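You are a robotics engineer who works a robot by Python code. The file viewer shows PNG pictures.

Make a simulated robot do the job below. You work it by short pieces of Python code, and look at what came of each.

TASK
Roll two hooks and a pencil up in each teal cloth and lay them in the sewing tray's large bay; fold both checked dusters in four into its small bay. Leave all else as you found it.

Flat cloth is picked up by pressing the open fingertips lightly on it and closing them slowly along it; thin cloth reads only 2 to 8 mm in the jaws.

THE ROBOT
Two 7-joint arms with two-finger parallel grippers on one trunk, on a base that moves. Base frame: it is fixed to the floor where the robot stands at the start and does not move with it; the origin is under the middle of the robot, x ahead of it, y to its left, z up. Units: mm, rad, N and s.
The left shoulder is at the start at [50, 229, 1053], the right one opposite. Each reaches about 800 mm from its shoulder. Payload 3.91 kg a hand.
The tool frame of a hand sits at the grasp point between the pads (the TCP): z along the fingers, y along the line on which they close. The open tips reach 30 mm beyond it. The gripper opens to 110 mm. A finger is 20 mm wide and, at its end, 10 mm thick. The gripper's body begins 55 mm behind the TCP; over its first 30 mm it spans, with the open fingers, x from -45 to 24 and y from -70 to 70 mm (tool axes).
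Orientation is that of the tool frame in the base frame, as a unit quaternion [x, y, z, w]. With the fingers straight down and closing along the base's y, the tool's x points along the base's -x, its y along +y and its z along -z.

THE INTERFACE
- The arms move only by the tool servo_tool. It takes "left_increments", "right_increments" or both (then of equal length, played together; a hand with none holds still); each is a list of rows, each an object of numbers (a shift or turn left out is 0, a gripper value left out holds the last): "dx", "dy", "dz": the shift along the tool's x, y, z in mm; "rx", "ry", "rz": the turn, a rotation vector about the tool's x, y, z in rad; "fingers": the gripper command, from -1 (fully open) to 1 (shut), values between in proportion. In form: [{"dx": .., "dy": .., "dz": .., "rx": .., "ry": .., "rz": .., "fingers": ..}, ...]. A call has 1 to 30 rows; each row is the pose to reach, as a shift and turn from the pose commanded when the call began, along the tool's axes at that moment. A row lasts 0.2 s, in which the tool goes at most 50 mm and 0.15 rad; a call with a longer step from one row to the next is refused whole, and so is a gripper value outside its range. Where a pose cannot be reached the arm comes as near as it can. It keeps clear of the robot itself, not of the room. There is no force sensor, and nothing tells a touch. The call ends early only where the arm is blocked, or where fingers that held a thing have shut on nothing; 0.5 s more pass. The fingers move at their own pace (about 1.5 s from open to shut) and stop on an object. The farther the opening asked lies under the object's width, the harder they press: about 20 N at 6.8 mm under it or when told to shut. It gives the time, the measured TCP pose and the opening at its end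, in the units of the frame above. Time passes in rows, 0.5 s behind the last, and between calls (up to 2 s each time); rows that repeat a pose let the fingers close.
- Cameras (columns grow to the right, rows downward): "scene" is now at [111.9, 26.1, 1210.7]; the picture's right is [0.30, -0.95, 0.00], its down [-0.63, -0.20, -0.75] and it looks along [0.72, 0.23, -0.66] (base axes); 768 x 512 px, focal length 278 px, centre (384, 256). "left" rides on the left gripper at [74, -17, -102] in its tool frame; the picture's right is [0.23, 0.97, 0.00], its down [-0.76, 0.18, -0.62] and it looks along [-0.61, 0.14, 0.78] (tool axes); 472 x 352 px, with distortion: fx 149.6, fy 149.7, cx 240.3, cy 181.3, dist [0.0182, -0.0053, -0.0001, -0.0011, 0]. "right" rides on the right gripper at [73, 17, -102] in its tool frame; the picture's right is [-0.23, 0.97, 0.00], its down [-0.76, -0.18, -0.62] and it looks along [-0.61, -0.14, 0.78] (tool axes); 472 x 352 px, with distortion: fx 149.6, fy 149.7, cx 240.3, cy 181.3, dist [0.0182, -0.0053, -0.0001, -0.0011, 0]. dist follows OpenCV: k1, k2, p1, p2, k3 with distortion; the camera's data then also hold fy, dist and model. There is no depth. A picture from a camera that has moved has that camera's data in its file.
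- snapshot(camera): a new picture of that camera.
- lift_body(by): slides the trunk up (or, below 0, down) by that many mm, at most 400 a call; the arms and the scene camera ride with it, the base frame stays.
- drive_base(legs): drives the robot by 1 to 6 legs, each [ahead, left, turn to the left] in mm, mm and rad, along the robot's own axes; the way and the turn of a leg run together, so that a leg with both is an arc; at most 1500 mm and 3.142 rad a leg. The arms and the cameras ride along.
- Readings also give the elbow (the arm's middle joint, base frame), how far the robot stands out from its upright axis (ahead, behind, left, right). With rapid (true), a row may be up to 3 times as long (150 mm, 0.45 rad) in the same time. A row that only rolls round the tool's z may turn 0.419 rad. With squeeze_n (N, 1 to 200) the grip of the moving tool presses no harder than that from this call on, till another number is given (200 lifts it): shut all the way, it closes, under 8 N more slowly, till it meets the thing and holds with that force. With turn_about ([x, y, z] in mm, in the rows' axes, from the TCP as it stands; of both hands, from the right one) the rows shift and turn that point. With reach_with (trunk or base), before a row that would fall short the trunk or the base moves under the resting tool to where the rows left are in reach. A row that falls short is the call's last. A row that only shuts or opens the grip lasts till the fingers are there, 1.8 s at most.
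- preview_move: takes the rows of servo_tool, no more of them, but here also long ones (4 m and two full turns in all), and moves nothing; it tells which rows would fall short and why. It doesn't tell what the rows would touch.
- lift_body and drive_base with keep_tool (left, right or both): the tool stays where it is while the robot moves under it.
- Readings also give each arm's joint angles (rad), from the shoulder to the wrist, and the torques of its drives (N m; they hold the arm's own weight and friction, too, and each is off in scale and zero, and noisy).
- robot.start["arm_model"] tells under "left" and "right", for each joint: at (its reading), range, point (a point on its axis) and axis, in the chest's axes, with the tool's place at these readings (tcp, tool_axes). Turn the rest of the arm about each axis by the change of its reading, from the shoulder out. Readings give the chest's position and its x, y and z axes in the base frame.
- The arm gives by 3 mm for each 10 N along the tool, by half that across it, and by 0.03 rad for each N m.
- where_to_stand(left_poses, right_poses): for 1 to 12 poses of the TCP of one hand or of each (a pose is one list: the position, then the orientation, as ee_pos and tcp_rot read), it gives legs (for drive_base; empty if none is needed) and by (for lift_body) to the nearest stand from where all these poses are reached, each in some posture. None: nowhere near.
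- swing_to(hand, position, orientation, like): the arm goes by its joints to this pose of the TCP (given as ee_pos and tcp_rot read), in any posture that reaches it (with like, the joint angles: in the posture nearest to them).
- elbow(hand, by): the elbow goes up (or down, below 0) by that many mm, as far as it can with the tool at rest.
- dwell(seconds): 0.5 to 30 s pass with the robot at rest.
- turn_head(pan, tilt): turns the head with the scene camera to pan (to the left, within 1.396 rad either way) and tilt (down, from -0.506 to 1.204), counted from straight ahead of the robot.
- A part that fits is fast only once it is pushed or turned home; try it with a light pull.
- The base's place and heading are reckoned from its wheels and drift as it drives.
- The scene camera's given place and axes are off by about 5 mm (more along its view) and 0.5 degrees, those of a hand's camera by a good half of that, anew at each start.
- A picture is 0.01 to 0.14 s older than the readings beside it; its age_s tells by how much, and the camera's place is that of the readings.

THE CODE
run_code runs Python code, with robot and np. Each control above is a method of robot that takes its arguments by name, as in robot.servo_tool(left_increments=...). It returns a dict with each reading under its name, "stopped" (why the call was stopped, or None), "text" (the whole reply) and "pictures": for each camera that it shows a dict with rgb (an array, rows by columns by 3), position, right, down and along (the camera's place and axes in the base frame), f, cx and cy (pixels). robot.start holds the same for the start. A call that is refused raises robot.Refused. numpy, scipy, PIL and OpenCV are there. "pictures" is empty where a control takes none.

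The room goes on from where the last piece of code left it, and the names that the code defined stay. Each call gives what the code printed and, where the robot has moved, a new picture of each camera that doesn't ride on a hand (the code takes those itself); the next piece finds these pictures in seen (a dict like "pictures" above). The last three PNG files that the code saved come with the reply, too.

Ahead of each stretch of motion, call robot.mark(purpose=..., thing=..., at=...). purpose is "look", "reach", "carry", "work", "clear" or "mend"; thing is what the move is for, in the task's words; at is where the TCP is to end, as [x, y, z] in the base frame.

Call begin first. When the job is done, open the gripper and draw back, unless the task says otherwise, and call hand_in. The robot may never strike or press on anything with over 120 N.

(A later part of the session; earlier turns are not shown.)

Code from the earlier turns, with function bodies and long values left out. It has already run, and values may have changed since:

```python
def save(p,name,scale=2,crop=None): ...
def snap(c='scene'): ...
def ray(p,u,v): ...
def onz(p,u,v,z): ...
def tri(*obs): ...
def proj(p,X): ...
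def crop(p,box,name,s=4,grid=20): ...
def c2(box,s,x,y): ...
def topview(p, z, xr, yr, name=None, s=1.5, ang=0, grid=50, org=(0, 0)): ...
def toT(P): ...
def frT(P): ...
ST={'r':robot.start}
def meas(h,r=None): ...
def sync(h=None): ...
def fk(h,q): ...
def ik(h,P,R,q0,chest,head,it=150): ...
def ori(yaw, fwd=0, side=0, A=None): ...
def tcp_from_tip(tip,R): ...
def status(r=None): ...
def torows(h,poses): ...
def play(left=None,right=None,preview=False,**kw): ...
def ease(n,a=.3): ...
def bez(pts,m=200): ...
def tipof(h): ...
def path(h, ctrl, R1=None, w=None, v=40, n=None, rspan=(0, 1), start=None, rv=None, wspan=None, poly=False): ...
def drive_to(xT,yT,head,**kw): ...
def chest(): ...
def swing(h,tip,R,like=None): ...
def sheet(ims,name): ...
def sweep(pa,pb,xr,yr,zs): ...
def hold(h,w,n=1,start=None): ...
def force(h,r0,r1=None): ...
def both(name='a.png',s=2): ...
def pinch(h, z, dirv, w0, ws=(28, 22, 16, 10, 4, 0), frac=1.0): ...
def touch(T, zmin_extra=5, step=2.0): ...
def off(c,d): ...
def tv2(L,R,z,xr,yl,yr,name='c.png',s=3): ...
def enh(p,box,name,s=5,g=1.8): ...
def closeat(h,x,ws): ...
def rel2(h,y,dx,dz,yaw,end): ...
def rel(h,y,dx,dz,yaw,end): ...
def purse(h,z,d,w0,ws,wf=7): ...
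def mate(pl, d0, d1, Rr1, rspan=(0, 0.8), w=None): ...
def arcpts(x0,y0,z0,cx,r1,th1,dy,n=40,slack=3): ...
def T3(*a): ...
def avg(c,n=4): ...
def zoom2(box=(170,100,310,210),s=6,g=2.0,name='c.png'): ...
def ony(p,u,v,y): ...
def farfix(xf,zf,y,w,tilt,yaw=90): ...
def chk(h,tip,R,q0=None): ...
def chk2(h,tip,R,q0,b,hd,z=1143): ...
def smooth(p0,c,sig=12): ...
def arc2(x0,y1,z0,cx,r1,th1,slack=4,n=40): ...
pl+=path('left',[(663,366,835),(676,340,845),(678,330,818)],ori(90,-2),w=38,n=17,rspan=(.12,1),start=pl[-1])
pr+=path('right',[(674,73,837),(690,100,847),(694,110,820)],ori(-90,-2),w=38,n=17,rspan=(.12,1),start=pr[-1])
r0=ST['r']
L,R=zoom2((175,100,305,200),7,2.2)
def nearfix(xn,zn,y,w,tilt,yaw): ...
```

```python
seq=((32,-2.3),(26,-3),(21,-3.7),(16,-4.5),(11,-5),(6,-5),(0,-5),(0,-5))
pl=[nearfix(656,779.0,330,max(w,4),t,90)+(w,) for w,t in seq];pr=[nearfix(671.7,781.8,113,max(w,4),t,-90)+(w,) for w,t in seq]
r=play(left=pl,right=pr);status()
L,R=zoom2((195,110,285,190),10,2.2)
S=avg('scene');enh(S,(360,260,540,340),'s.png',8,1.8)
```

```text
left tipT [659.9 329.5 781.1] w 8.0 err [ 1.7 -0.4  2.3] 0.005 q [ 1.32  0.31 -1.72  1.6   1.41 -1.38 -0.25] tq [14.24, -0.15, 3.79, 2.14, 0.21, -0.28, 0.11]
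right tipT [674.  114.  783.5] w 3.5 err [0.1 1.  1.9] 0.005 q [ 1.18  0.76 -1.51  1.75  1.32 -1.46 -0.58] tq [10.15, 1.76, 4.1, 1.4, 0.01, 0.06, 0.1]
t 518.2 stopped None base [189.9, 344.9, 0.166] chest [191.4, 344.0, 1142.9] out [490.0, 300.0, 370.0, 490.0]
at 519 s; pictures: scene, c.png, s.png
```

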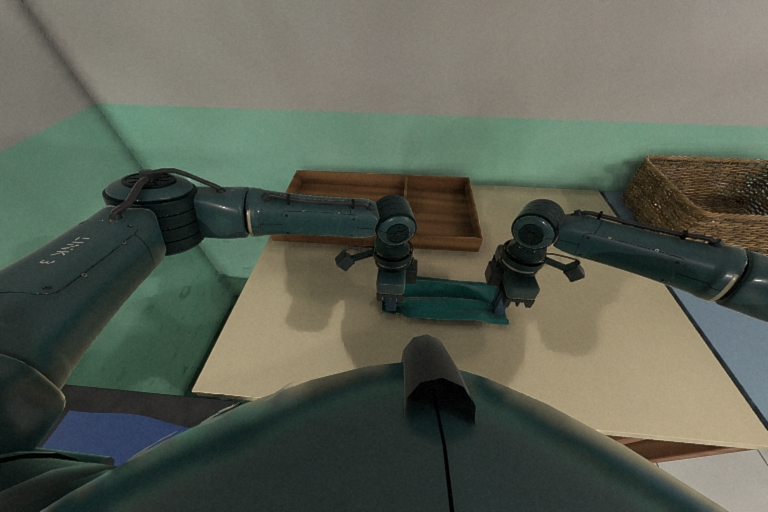

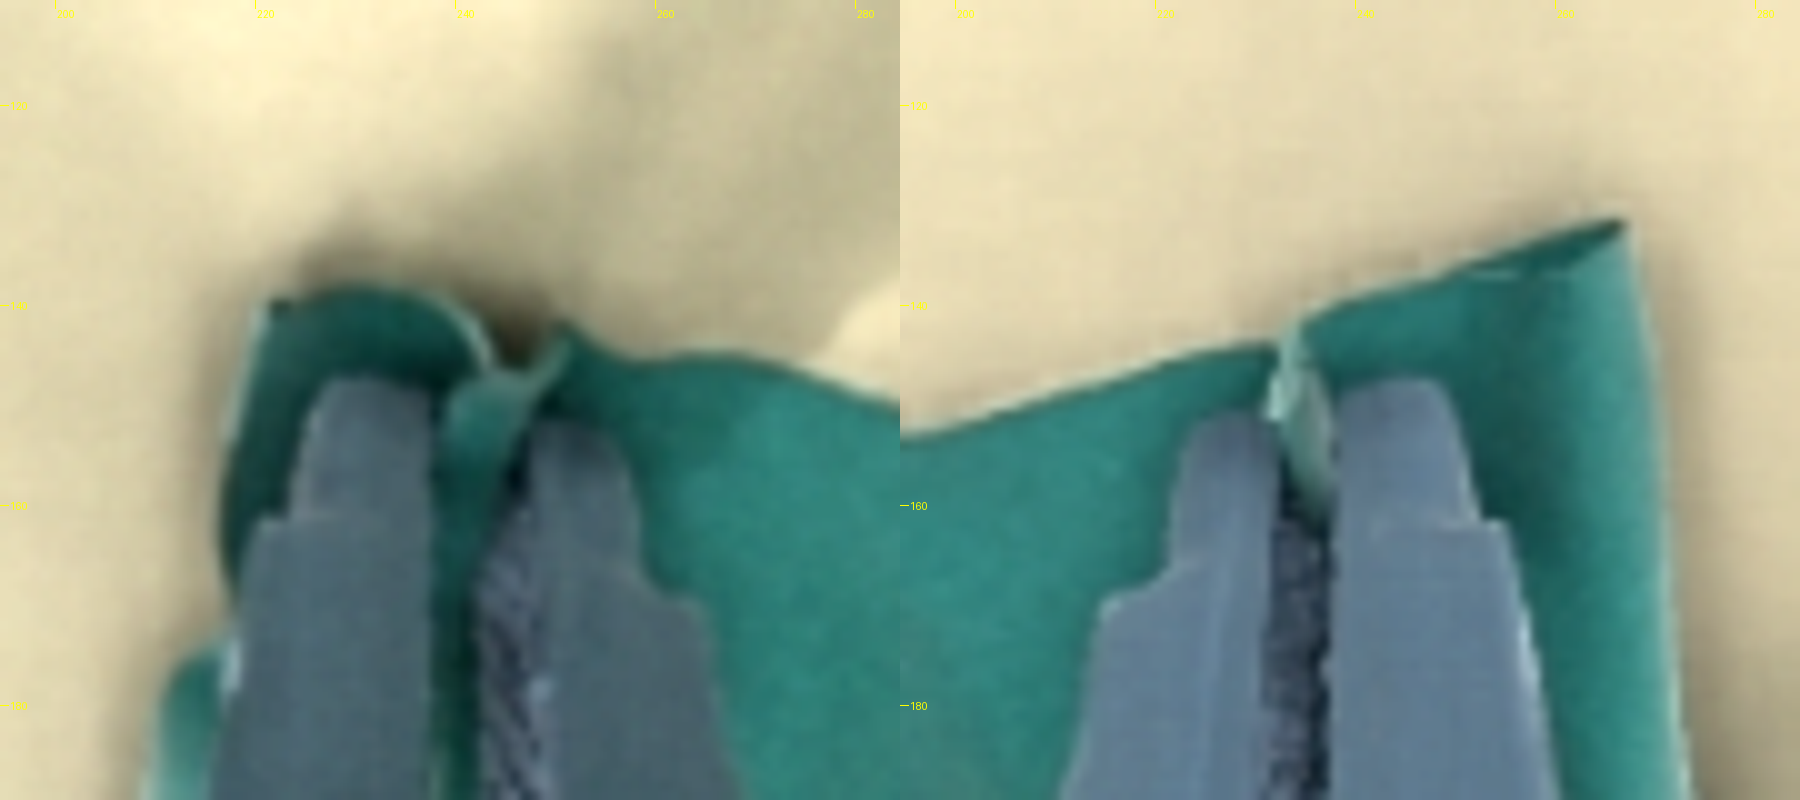

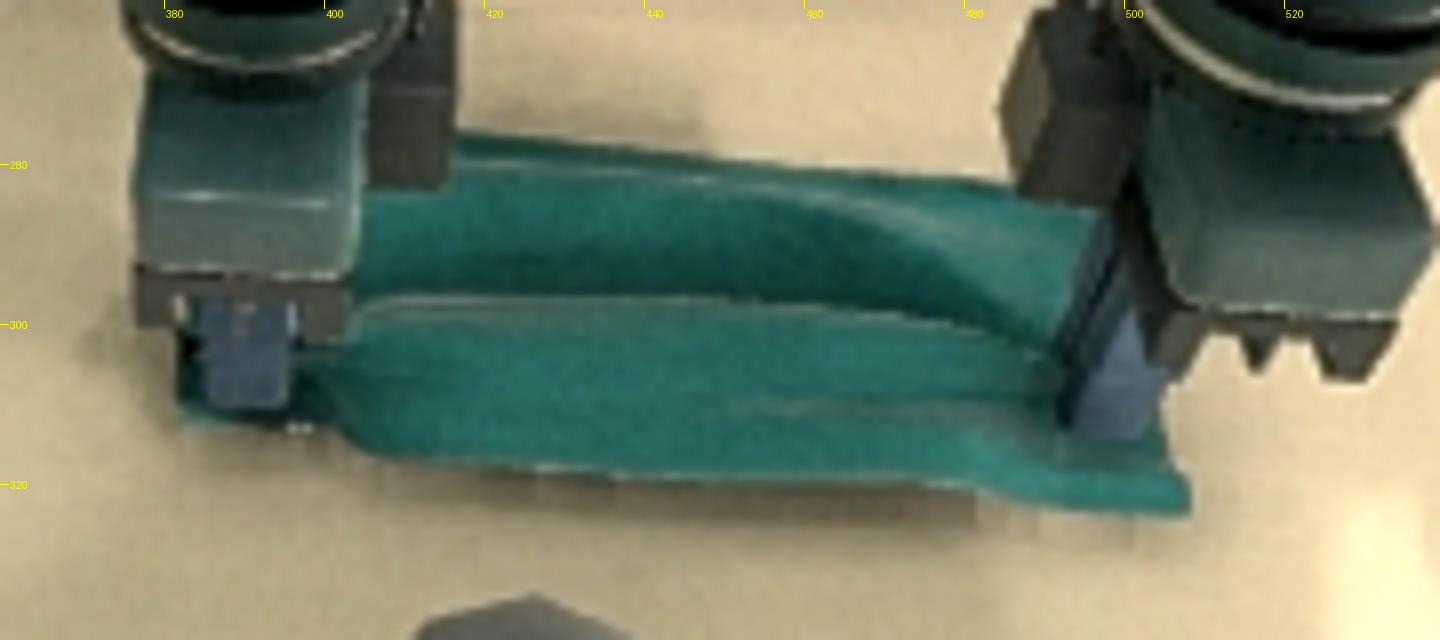

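```python
pl=[nearfix(656,785,330,8,-5,90)+(0,),nearfix(656,785.5,330,16,-5,90)+(16,),nearfix(656,785.5,330,16,-5,90)+(16,),nearfix(656,785.5,330,16,-5,90)+(16,),nearfix(656,782,330,16,-5,90)+(16,),nearfix(656,779,330,16,-5,90)+(16,),nearfix(656,779,330,16,-5,90)+(16,)]
r=play(left=pl);status()
L,R=zoom2((195,110,285,190),10,2.2,'a.png')
pl=[nearfix(656,779.0,330,max(w,4),t,90)+(w,) for w,t in ((11,-5),(6,-5),(0,-5),(0,-5))]
r=play(left=pl);status()
L,R=zoom2((195,110,285,190),10,2.2)
```

```text
left tipT [664.7 330.2 781.4] w 15.8 err [0.5 0.2 3.1] 0.006 q [ 1.32  0.31 -1.71  1.58  1.41 -1.38 -0.27] tq [15.46, -0.9, 4.06, 1.63, -0.1, 0.27, 0.12]
right tipT [673.6 113.8 783.5] w 3.5 err [-0.2  0.7  1.9] 0.005 q [ 1.18  0.76 -1.51  1.75  1.32 -1.46 -0.58] tq [10.62, 0.63, 4.51, 1.16, 0.07, 0.03, 0.03]
t 520.1 stopped None base [189.9, 344.9, 0.166] chest [191.1, 344.0, 1143.1] out [490.0, 300.0, 370.0, 490.0]
left tipT [659.7 329.7 781.1] w 8.0 err [ 1.7 -0.2  2.3] 0.004 q [ 1.32  0.32 -1.71  1.6   1.41 -1.38 -0.26] tq [14.34, -0.72, 4.04, 1.74, 0.2, -0.25, 0.09]
right tipT [673.7 113.7 783.5] w 3.5 err [-0.1  0.7  1.9] 0.005 q [ 1.18  0.76 -1.51  1.75  1.33 -1.46 -0.58] tq [10.29, 0.89, 4.29, 1.31, -0.01, 0.15, 0.08]
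t 526.0 stopped None base [189.9, 344.9, 0.166] chest [191.4, 344.0, 1142.9] out [490.0, 300.0, 370.0, 490.0]
at 526 s; pictures: scene, a.png, c.png
```

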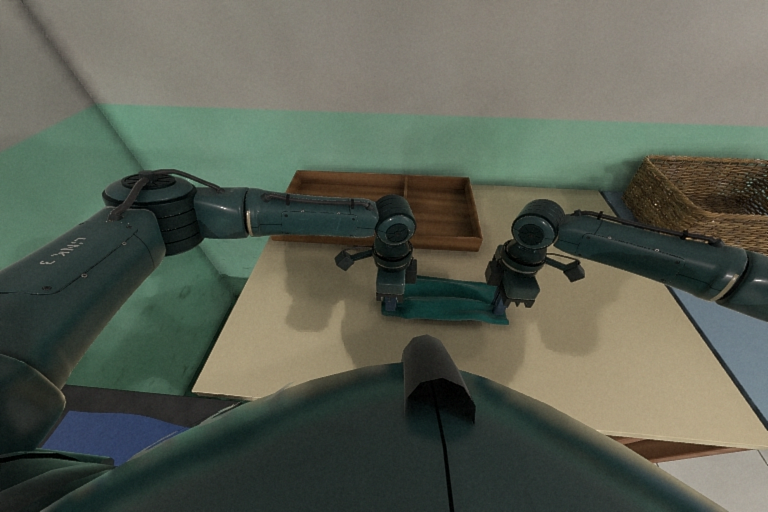

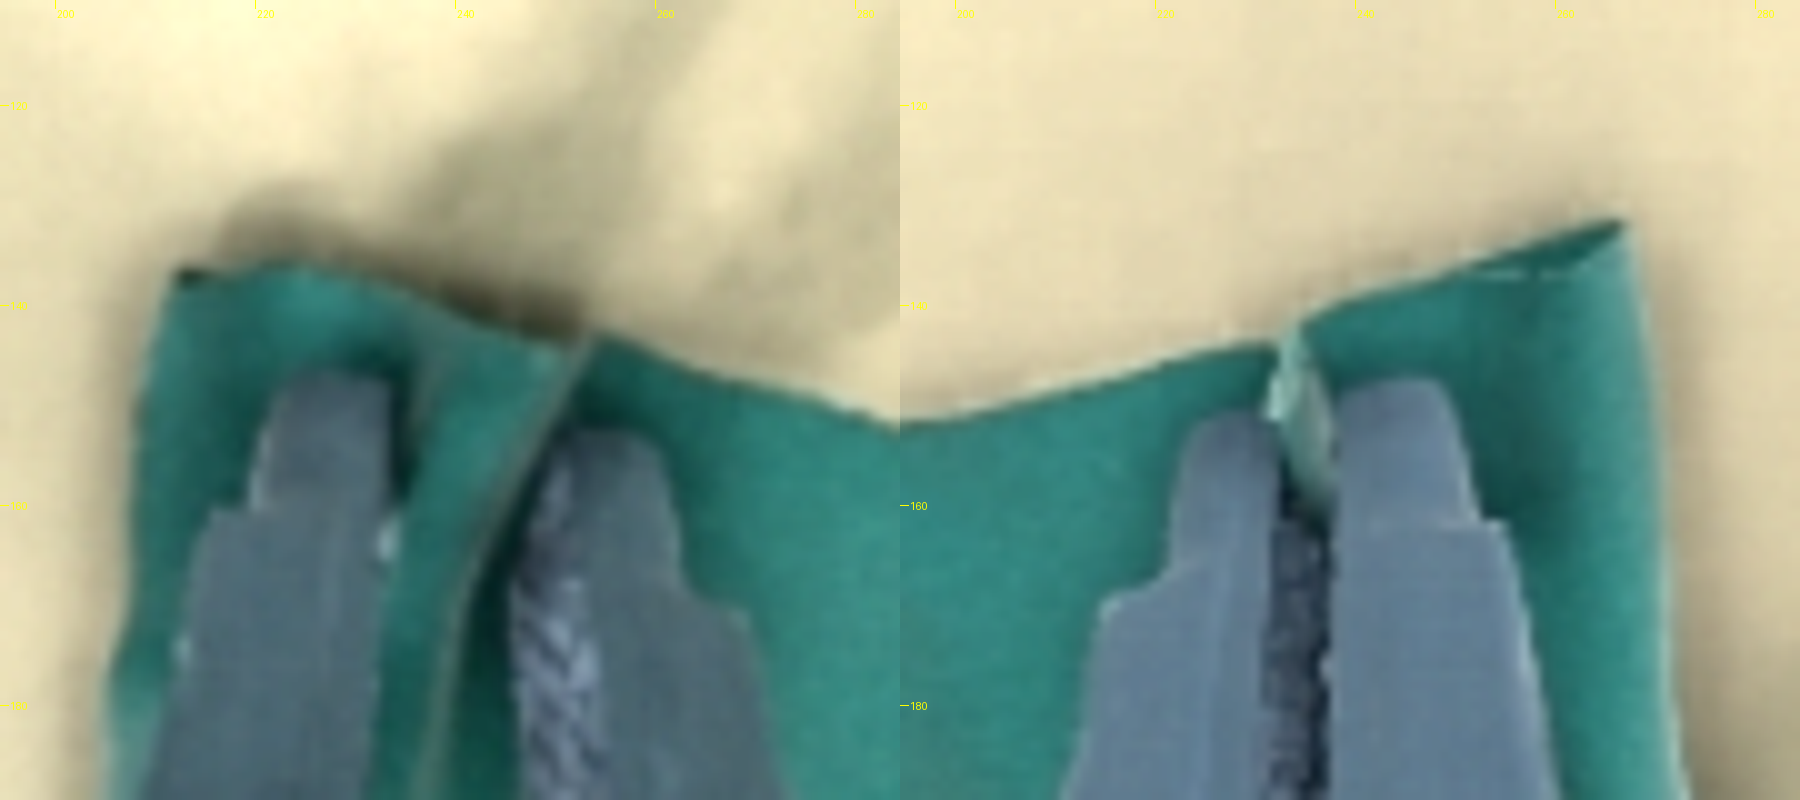

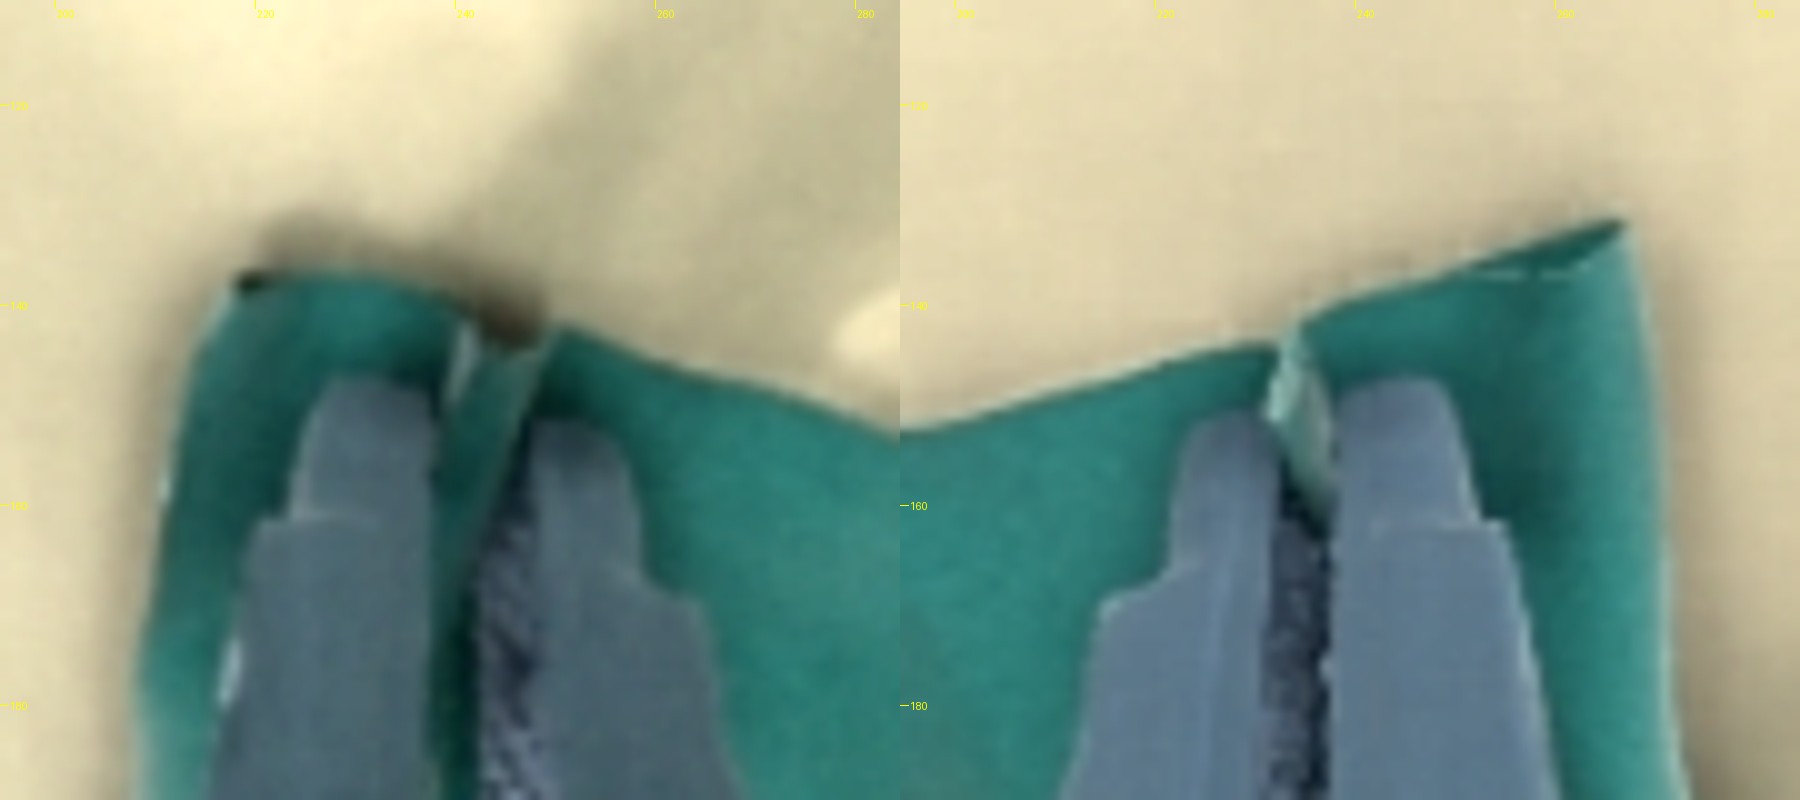

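```python
tv2(L,R,787,(610,790),(250,380),(60,190),'c.png',5)
```

```text
at 526 s; pictures: c.png
```

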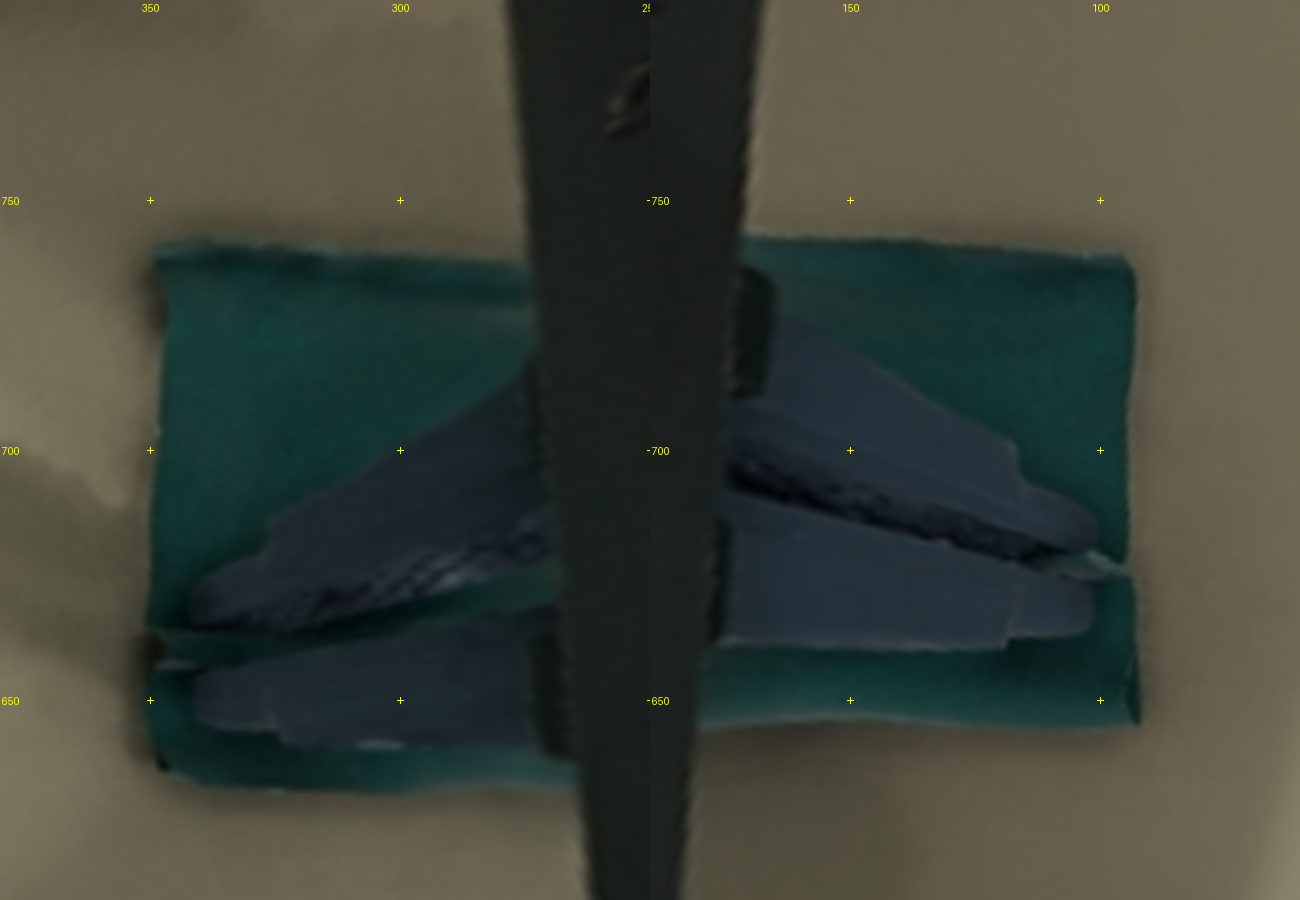

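```python
pl=[nearfix(656,779.3,330,8,2,90)+(0,),nearfix(656,780,330,8,9,90)+(0,),nearfix(656,780.5,330,10,14,90)+(12,),nearfix(656,780.5,330,18,14,90)+(19,),nearfix(656,780.5,330,26,14,90)+(26,),nearfix(656,780.5,330,26,14,90)+(26,)]
r0=ST['r'];r=play(left=pl);status();print(force('left',r0))
L,R=zoom2((195,110,285,190),10,2.2,'a.png');tv2(L,R,787,(610,790),(250,380),(60,190),'c.png',5)
```

```text
left tipT [667.9 329.5 786.5] w 25.5 err [-0.8 -0.5  2.8] 0.006 q [ 1.36  0.35 -1.81  1.83  1.04 -1.34  0.04] tq [13.96, -0.11, 3.76, -0.19, -0.2, 0.04, 0.0]
right tipT [673.6 113.7 783.5] w 3.5 err [-0.2  0.6  1.9] 0.005 q [ 1.18  0.76 -1.51  1.75  1.32 -1.46 -0.58] tq [10.7, 1.16, 3.94, 1.35, 0.1, 0.08, 0.09]
t 527.3 stopped None base [189.9, 344.9, 0.166] chest [191.1, 343.9, 1143.7] out [490.0, 300.0, 380.0, 490.0]
[ 3.5 -1.3 -4.5]
at 527 s; pictures: scene, a.png, c.png
```

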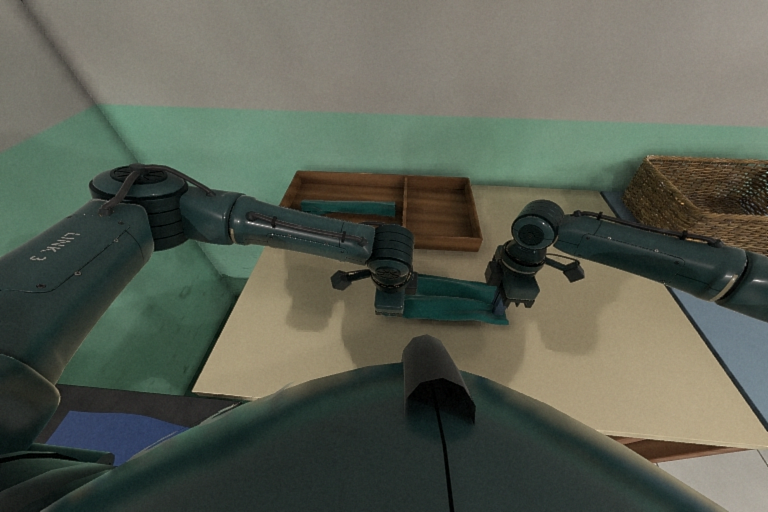

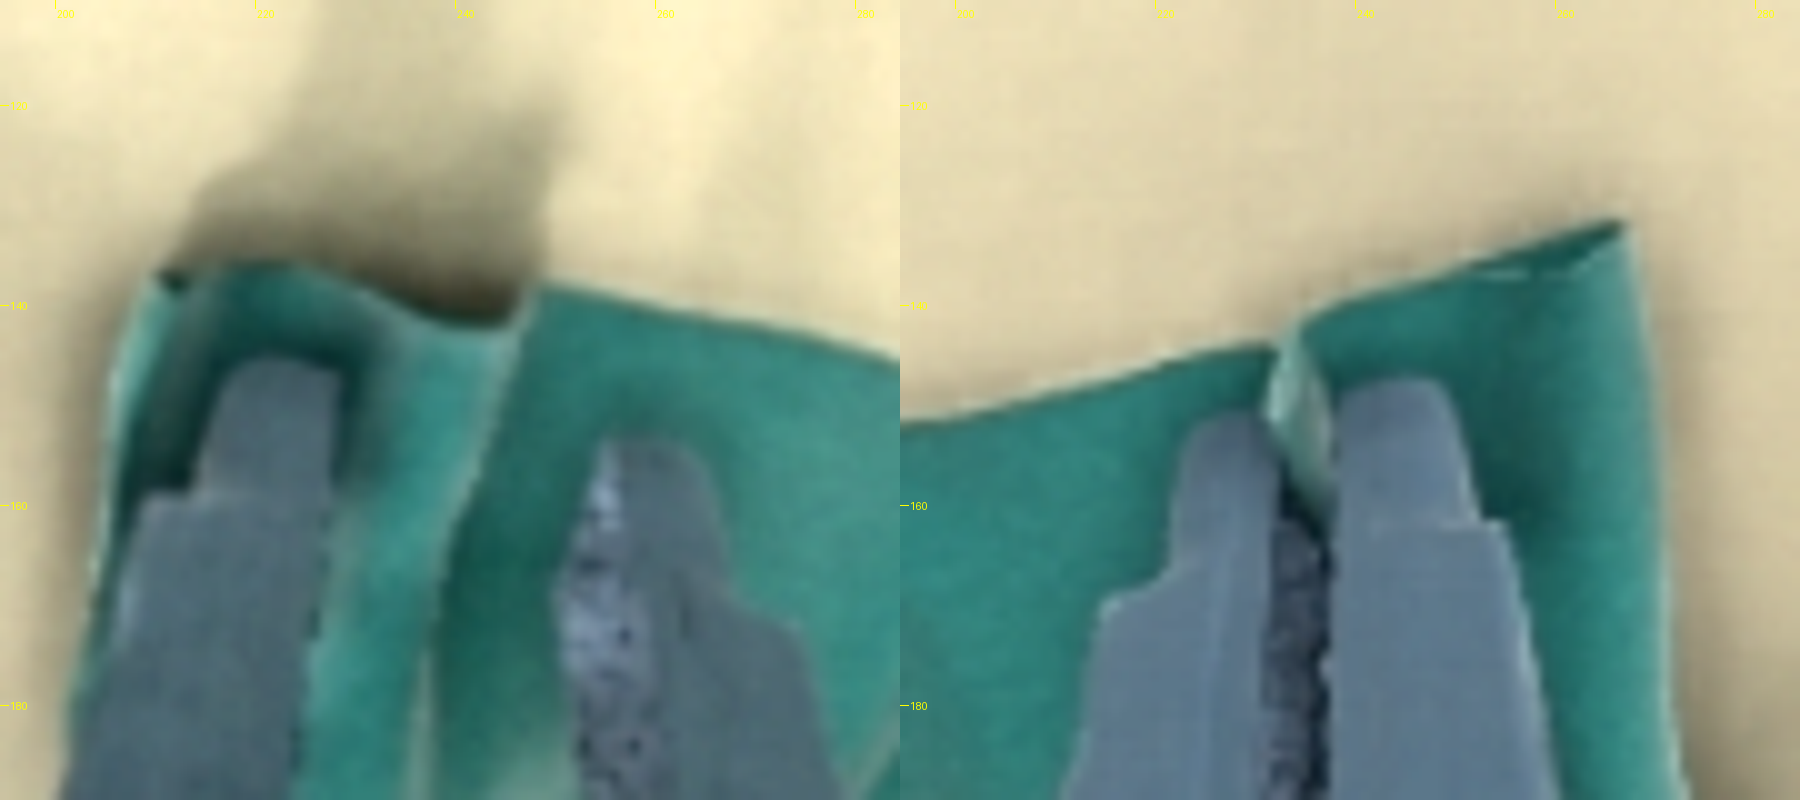

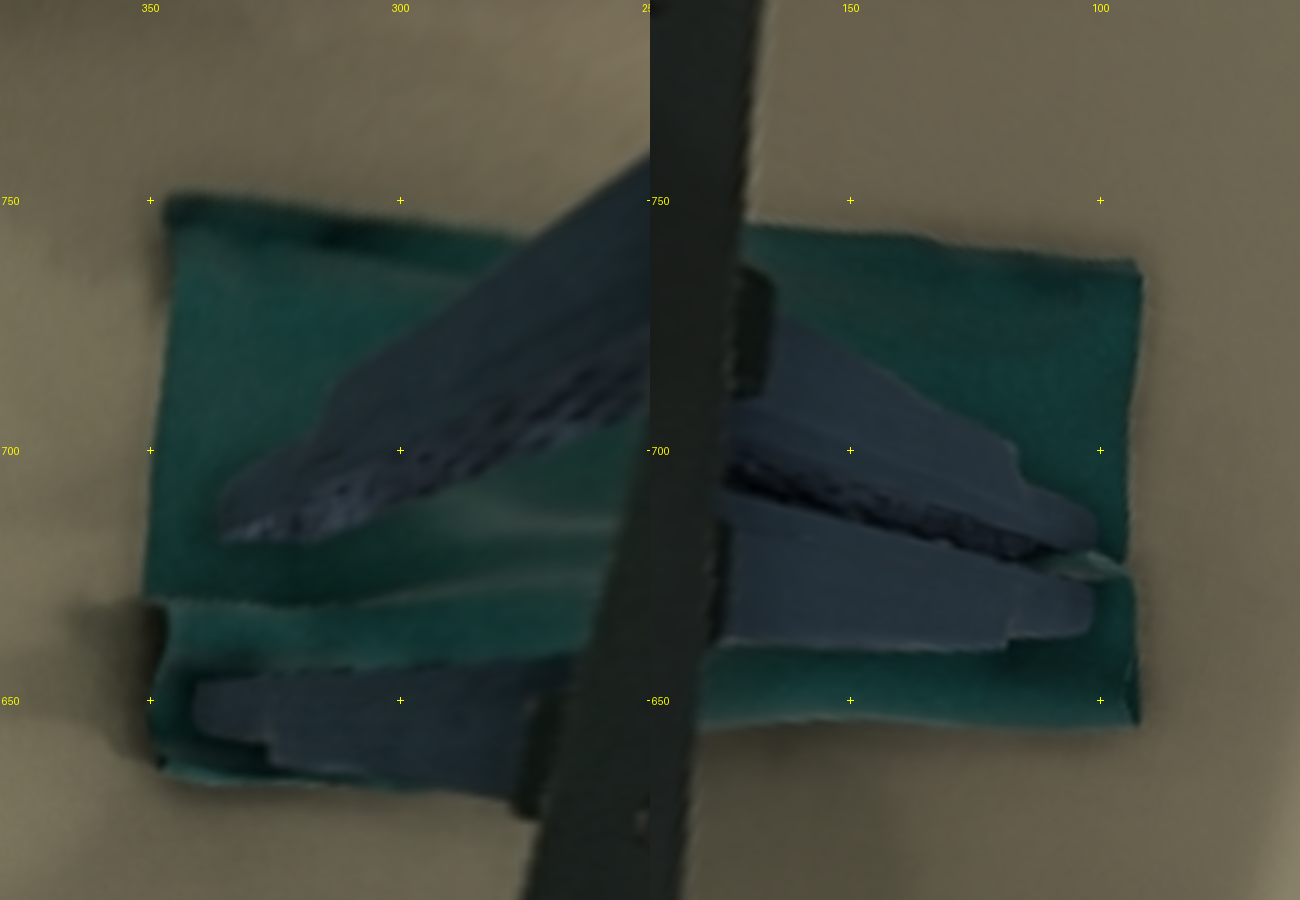

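```python
pl=[nearfix(655.5,780.3,330,25.5,8,90)+(26,),nearfix(655.5,779.6,330,25.5,2,90)+(26,),nearfix(655.5,779.2,330,25.5,-3,90)+(26,),nearfix(655.5,779.0,330,25.5,-3,90)+(26,)]
pl+=[nearfix(655.5,779.0,330,max(w,4),t,90)+(w,) for w,t in ((21,-3.7),(16,-4.5),(11,-5),(6,-5),(0,-5),(0,-5))]
r=play(left=pl);status()
L,R=zoom2((195,110,285,190),10,2.2,'a.png');tv2(L,R,787,(610,790),(250,380),(60,190),'c.png',5)
```

```text
left tipT [658.7 329.7 781. ] w 2.5 err [ 1.1 -0.2  2.2] 0.004 q [ 1.32  0.32 -1.71  1.61  1.4  -1.38 -0.25] tq [14.18, 0.19, 4.01, 2.2, 0.13, -0.21, 0.16]
right tipT [673.6 113.7 783.5] w 3.5 err [-0.2  0.6  1.9] 0.005 q [ 1.18  0.76 -1.51  1.75  1.32 -1.46 -0.58] tq [10.27, 0.68, 4.31, 0.65, -0.03, 0.18, -0.02]
t 529.5 stopped None base [189.9, 344.9, 0.166] chest [191.4, 344.0, 1143.7] out [490.0, 300.0, 370.0, 490.0]
at 530 s; pictures: scene, a.png, c.png
```

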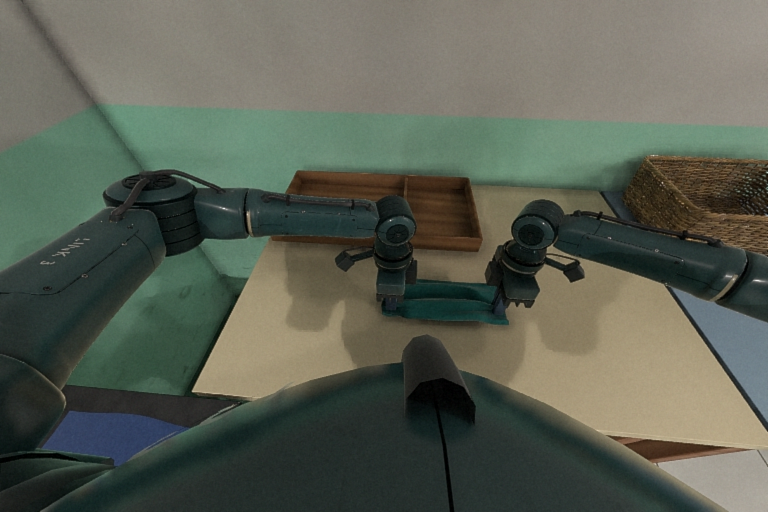

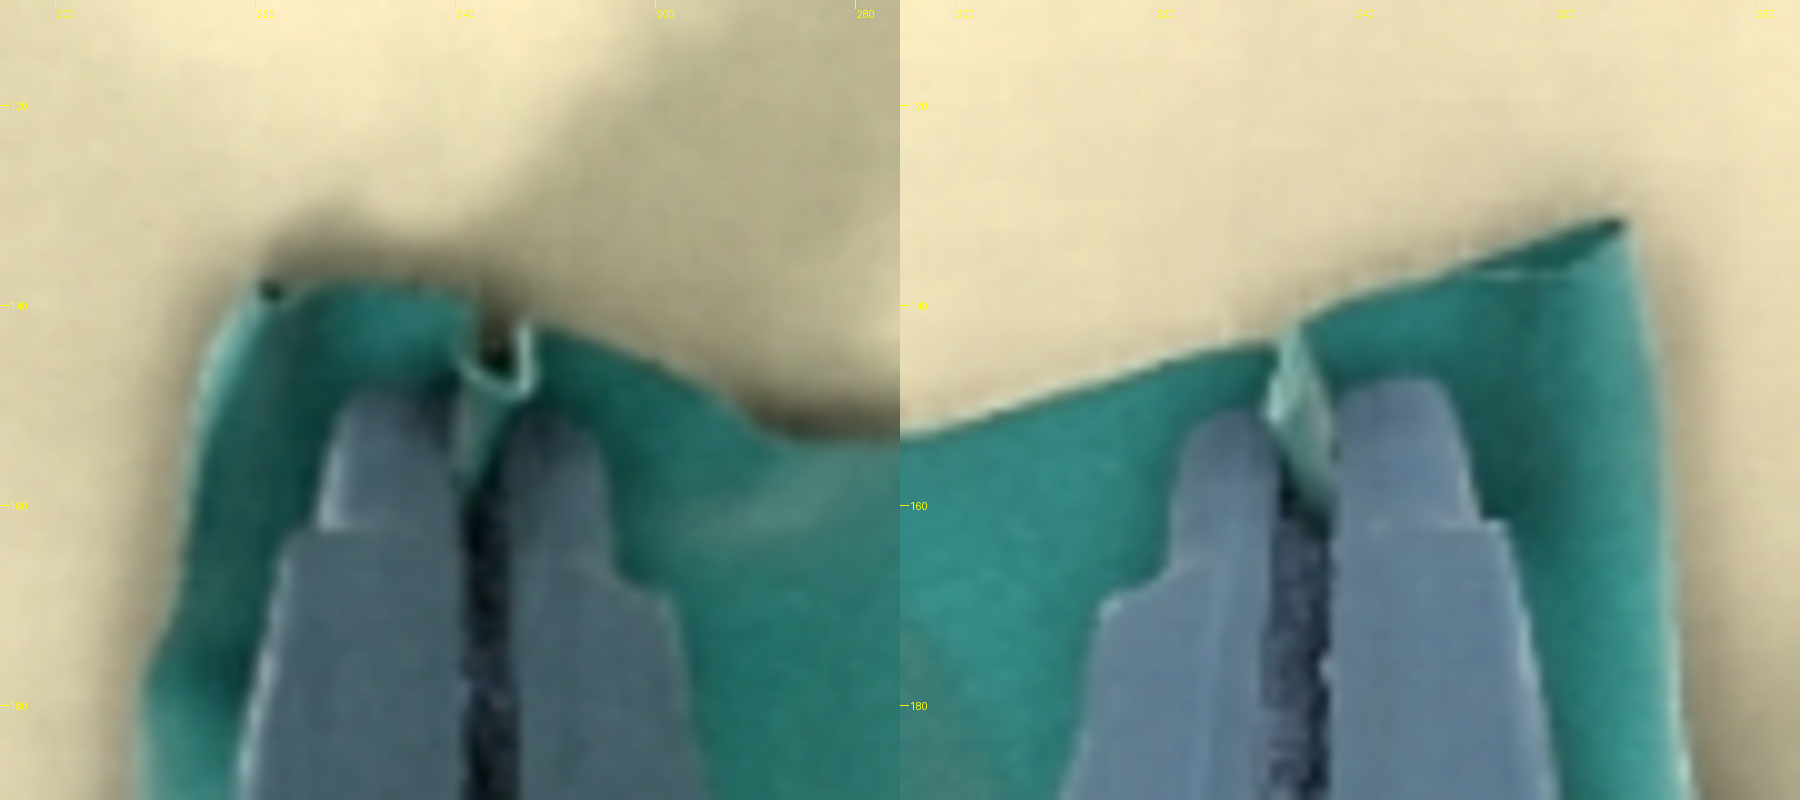

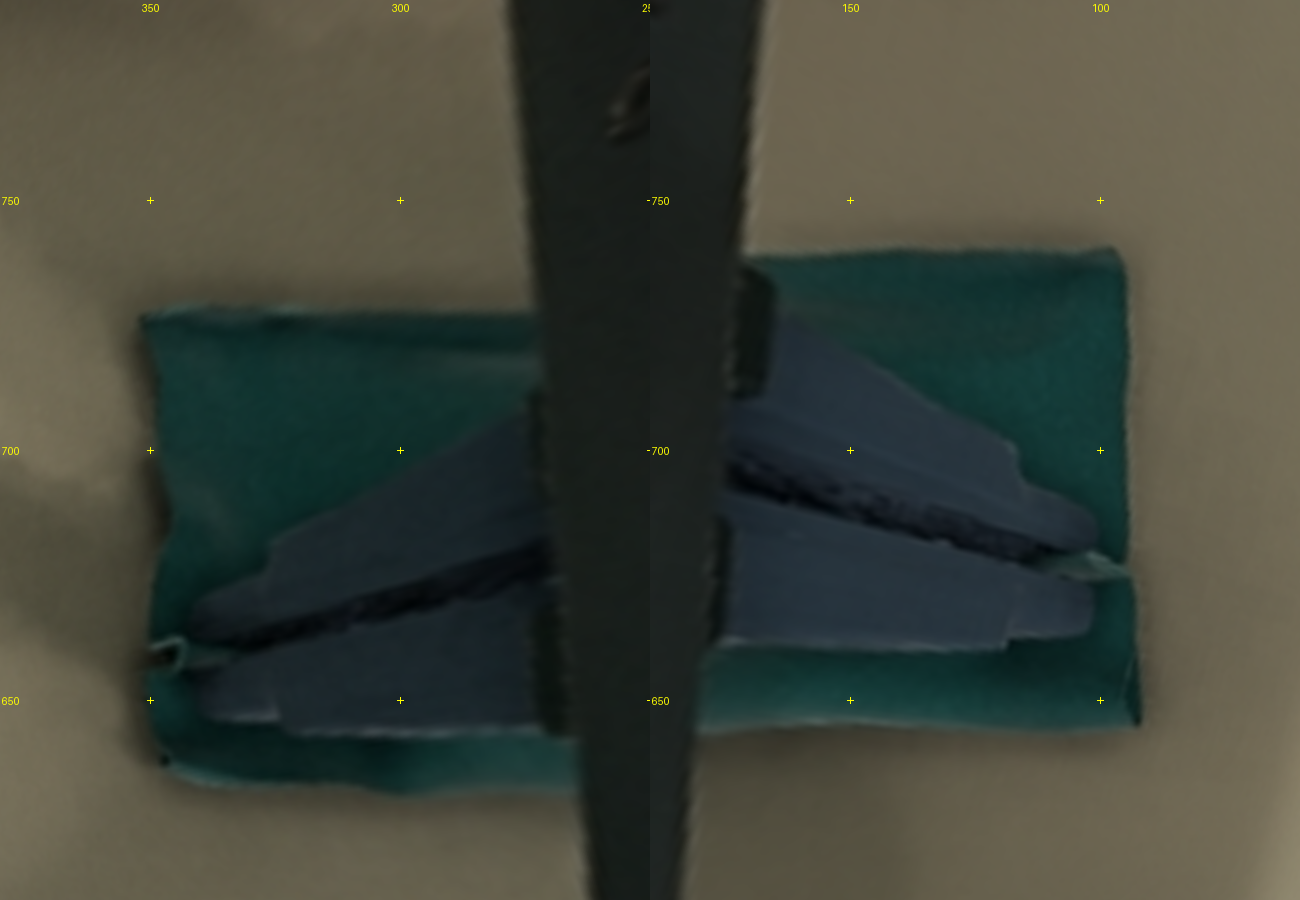

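```python
robot.mark(purpose='carry',thing='second roll to the large bay of the sewing tray',at=frT([858,582,830]).round().tolist())
r=play(left=path('left',[(660,328.5,803)],n=3),right=path('right',[(672,114.5,805)],n=3));status()
L,R=zoom2((185,100,305,190),7,2.2,'a.png')
```

```text
left tipT [660.6 328.4 802.8] w 2.5 err [ 0.5  0.  -0.2] 0.002 q [ 1.36  0.32 -1.7   1.62  1.45 -1.41 -0.24] tq [17.65, -0.47, 6.11, 1.07, 0.05, 0.06, 0.03]
right tipT [671.8 114.7 805.9] w 3.5 err [-0.2  0.2  0.9] 0.002 q [ 1.21  0.78 -1.48  1.79  1.36 -1.51 -0.56] tq [13.03, 1.09, 6.29, 1.22, -0.05, 0.27, -0.03]
t 530.7 stopped None base [189.9, 344.9, 0.166] chest [192.1, 343.9, 1144.4] out [490.0, 300.0, 370.0, 500.0]
at 531 s; pictures: scene, a.png
```

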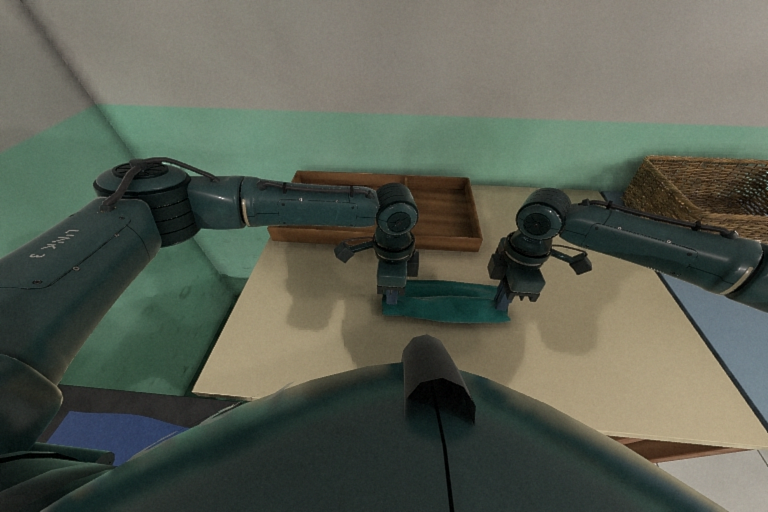

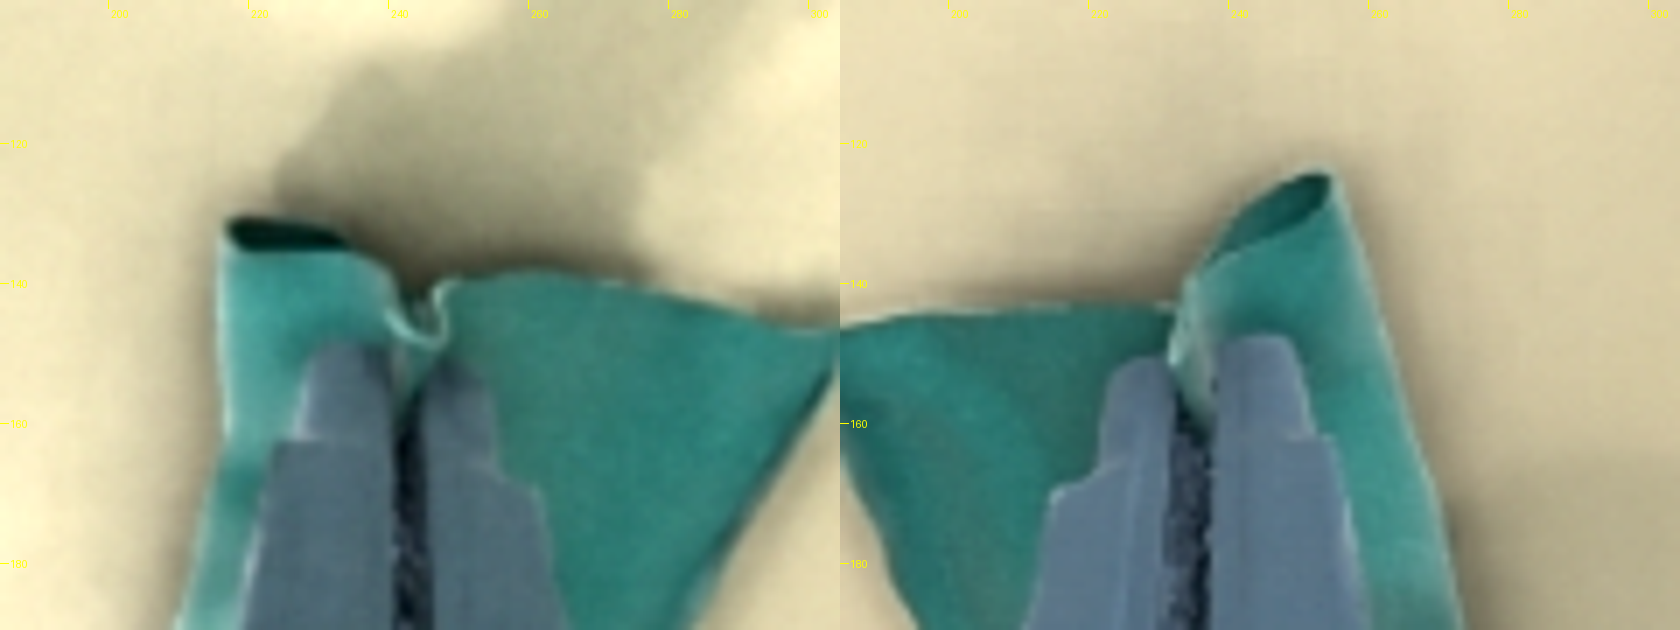

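```python
r=play(left=path('left',[(662,329,829)],n=3),right=path('right',[(671,115,831)],n=3));status()
L,R=zoom2((185,100,305,190),7,2.2,'a.png')
S=avg('scene');enh(S,(360,250,540,340),'s.png',8,1.8)
```

```text
left tipT [662.7 328.5 828.5] w 2.5 err [ 0.7 -0.5 -0.5] 0.002 q [ 1.4   0.33 -1.67  1.65  1.48 -1.45 -0.24] tq [18.32, -0.65, 5.68, 0.96, 0.08, -0.06, 0.07]
right tipT [670.5 115.5 830.8] w 3.5 err [-0.6  0.5 -0.2] 0.003 q [ 1.25  0.79 -1.46  1.83  1.4  -1.56 -0.55] tq [12.68, 0.71, 5.6, 1.33, 0.05, 0.17, 0.07]
t 531.6 stopped None base [189.9, 344.9, 0.166] chest [192.1, 343.8, 1144.4] out [490.0, 300.0, 370.0, 500.0]
at 532 s; pictures: scene, a.png, s.png
```

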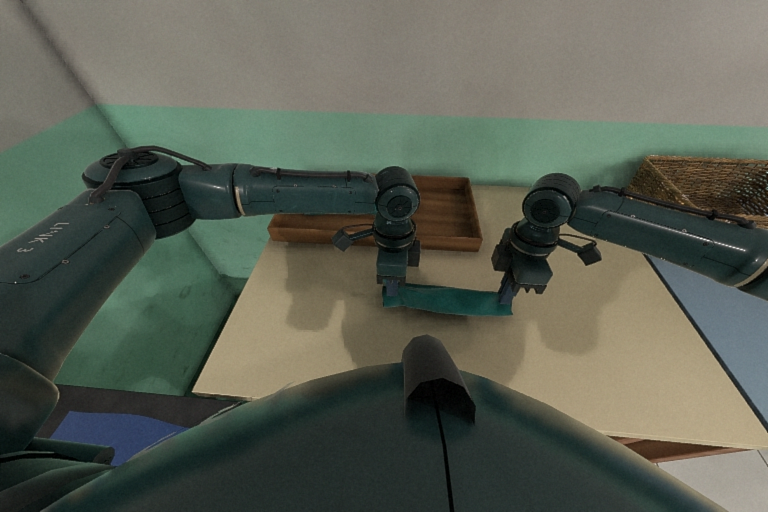

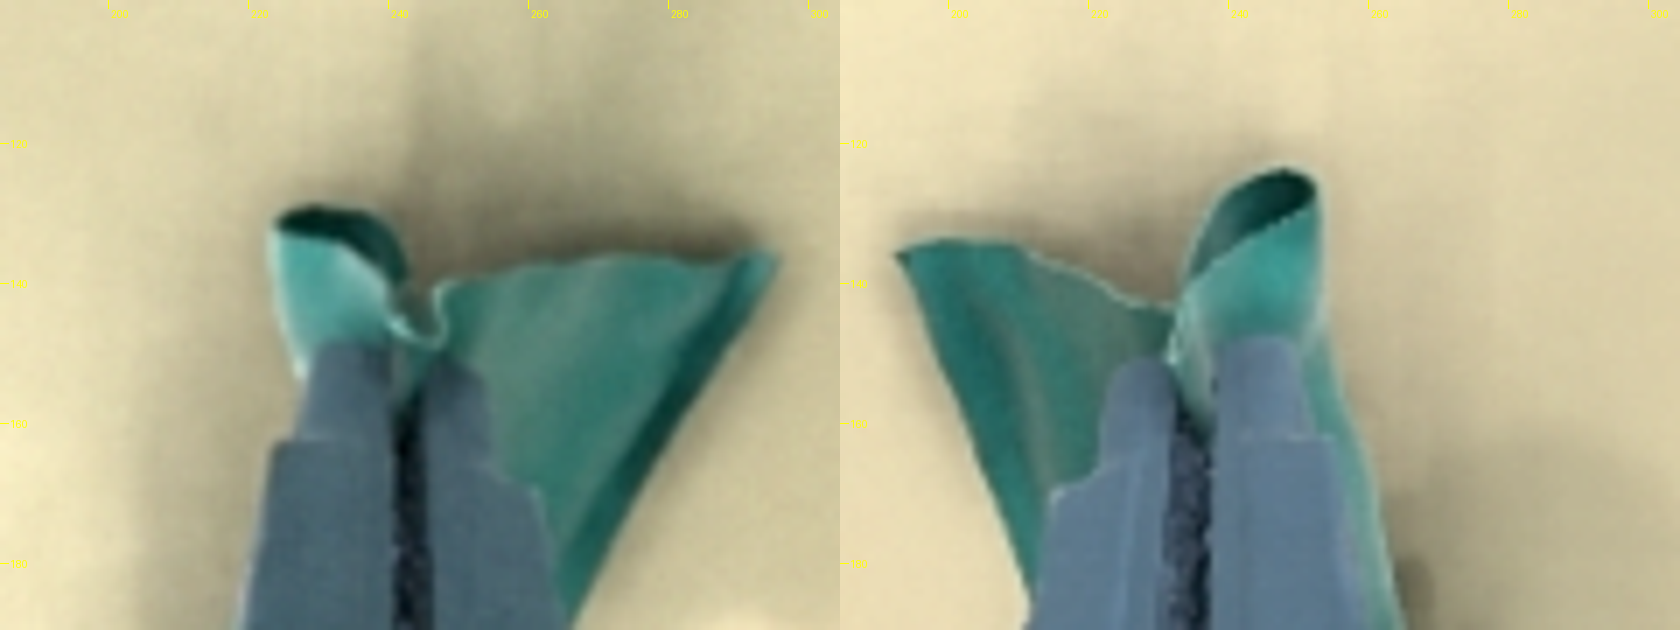

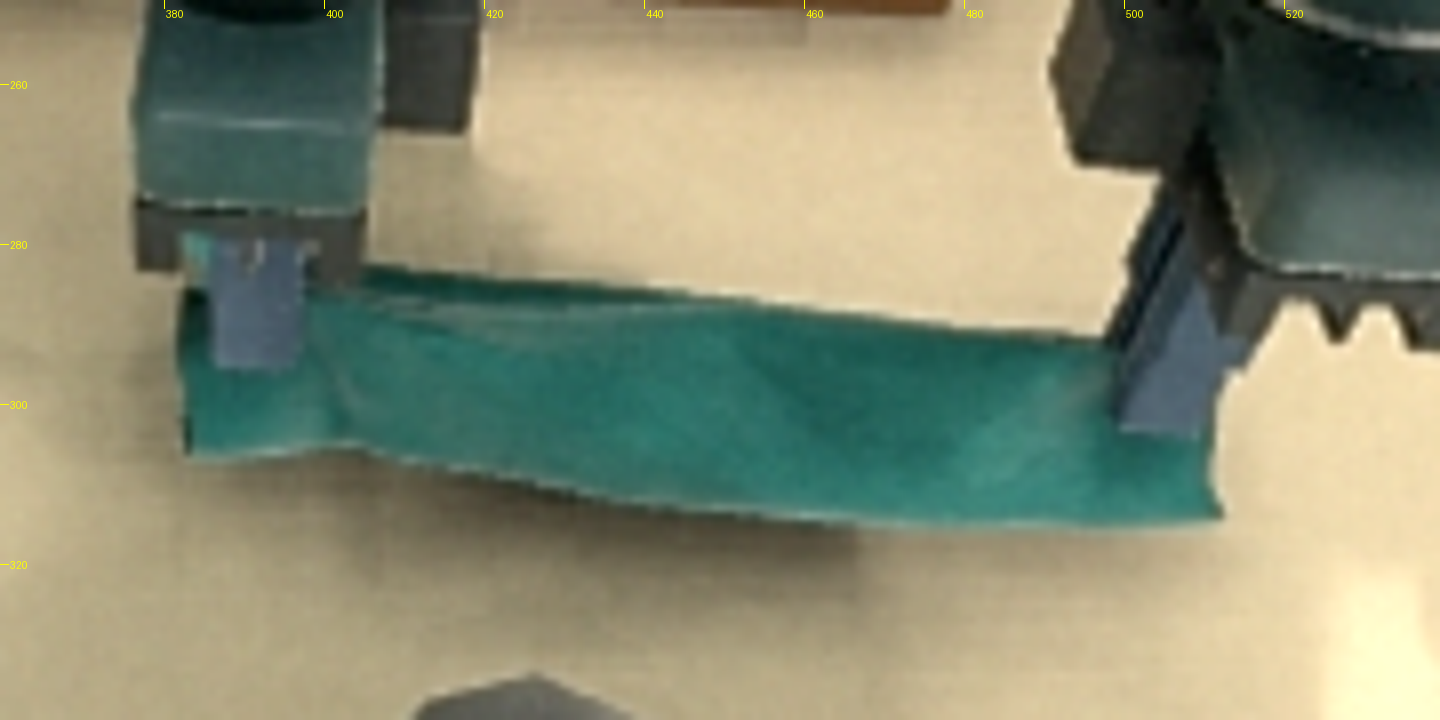

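```python
D=np.array([9,-213.5,2.5])
c1=[(675,380,865),(720,520,890),(790,580,912),(850,582,905),(860,582,872)]
seq=[(862,582,853),(878,582,838),(893,582,823),(884,582,820),(874,582,814),(868,582,805)]
for tilt in (22,26,30):
    pl=path('left',smooth(tipof('left'),c1,18),ori(90,tilt),poly=True,n=22,rspan=(.3,.9));pr=path('right',smooth(tipof('right'),off(c1,D),18),ori(-90,tilt),poly=True,n=22,rspan=(.3,.9))
    pl2=path('left',seq,poly=True,n=8,start=pl[-1]);pr2=path('right',off(seq,D),poly=True,n=8,start=pr[-1])
    print(tilt);play(left=pl+pl2,right=pr+pr2,preview=True)
```

```text
22
every row is in reach
26
every row is in reach
30
every row is in reach
at 532 s; pictures: scene
```

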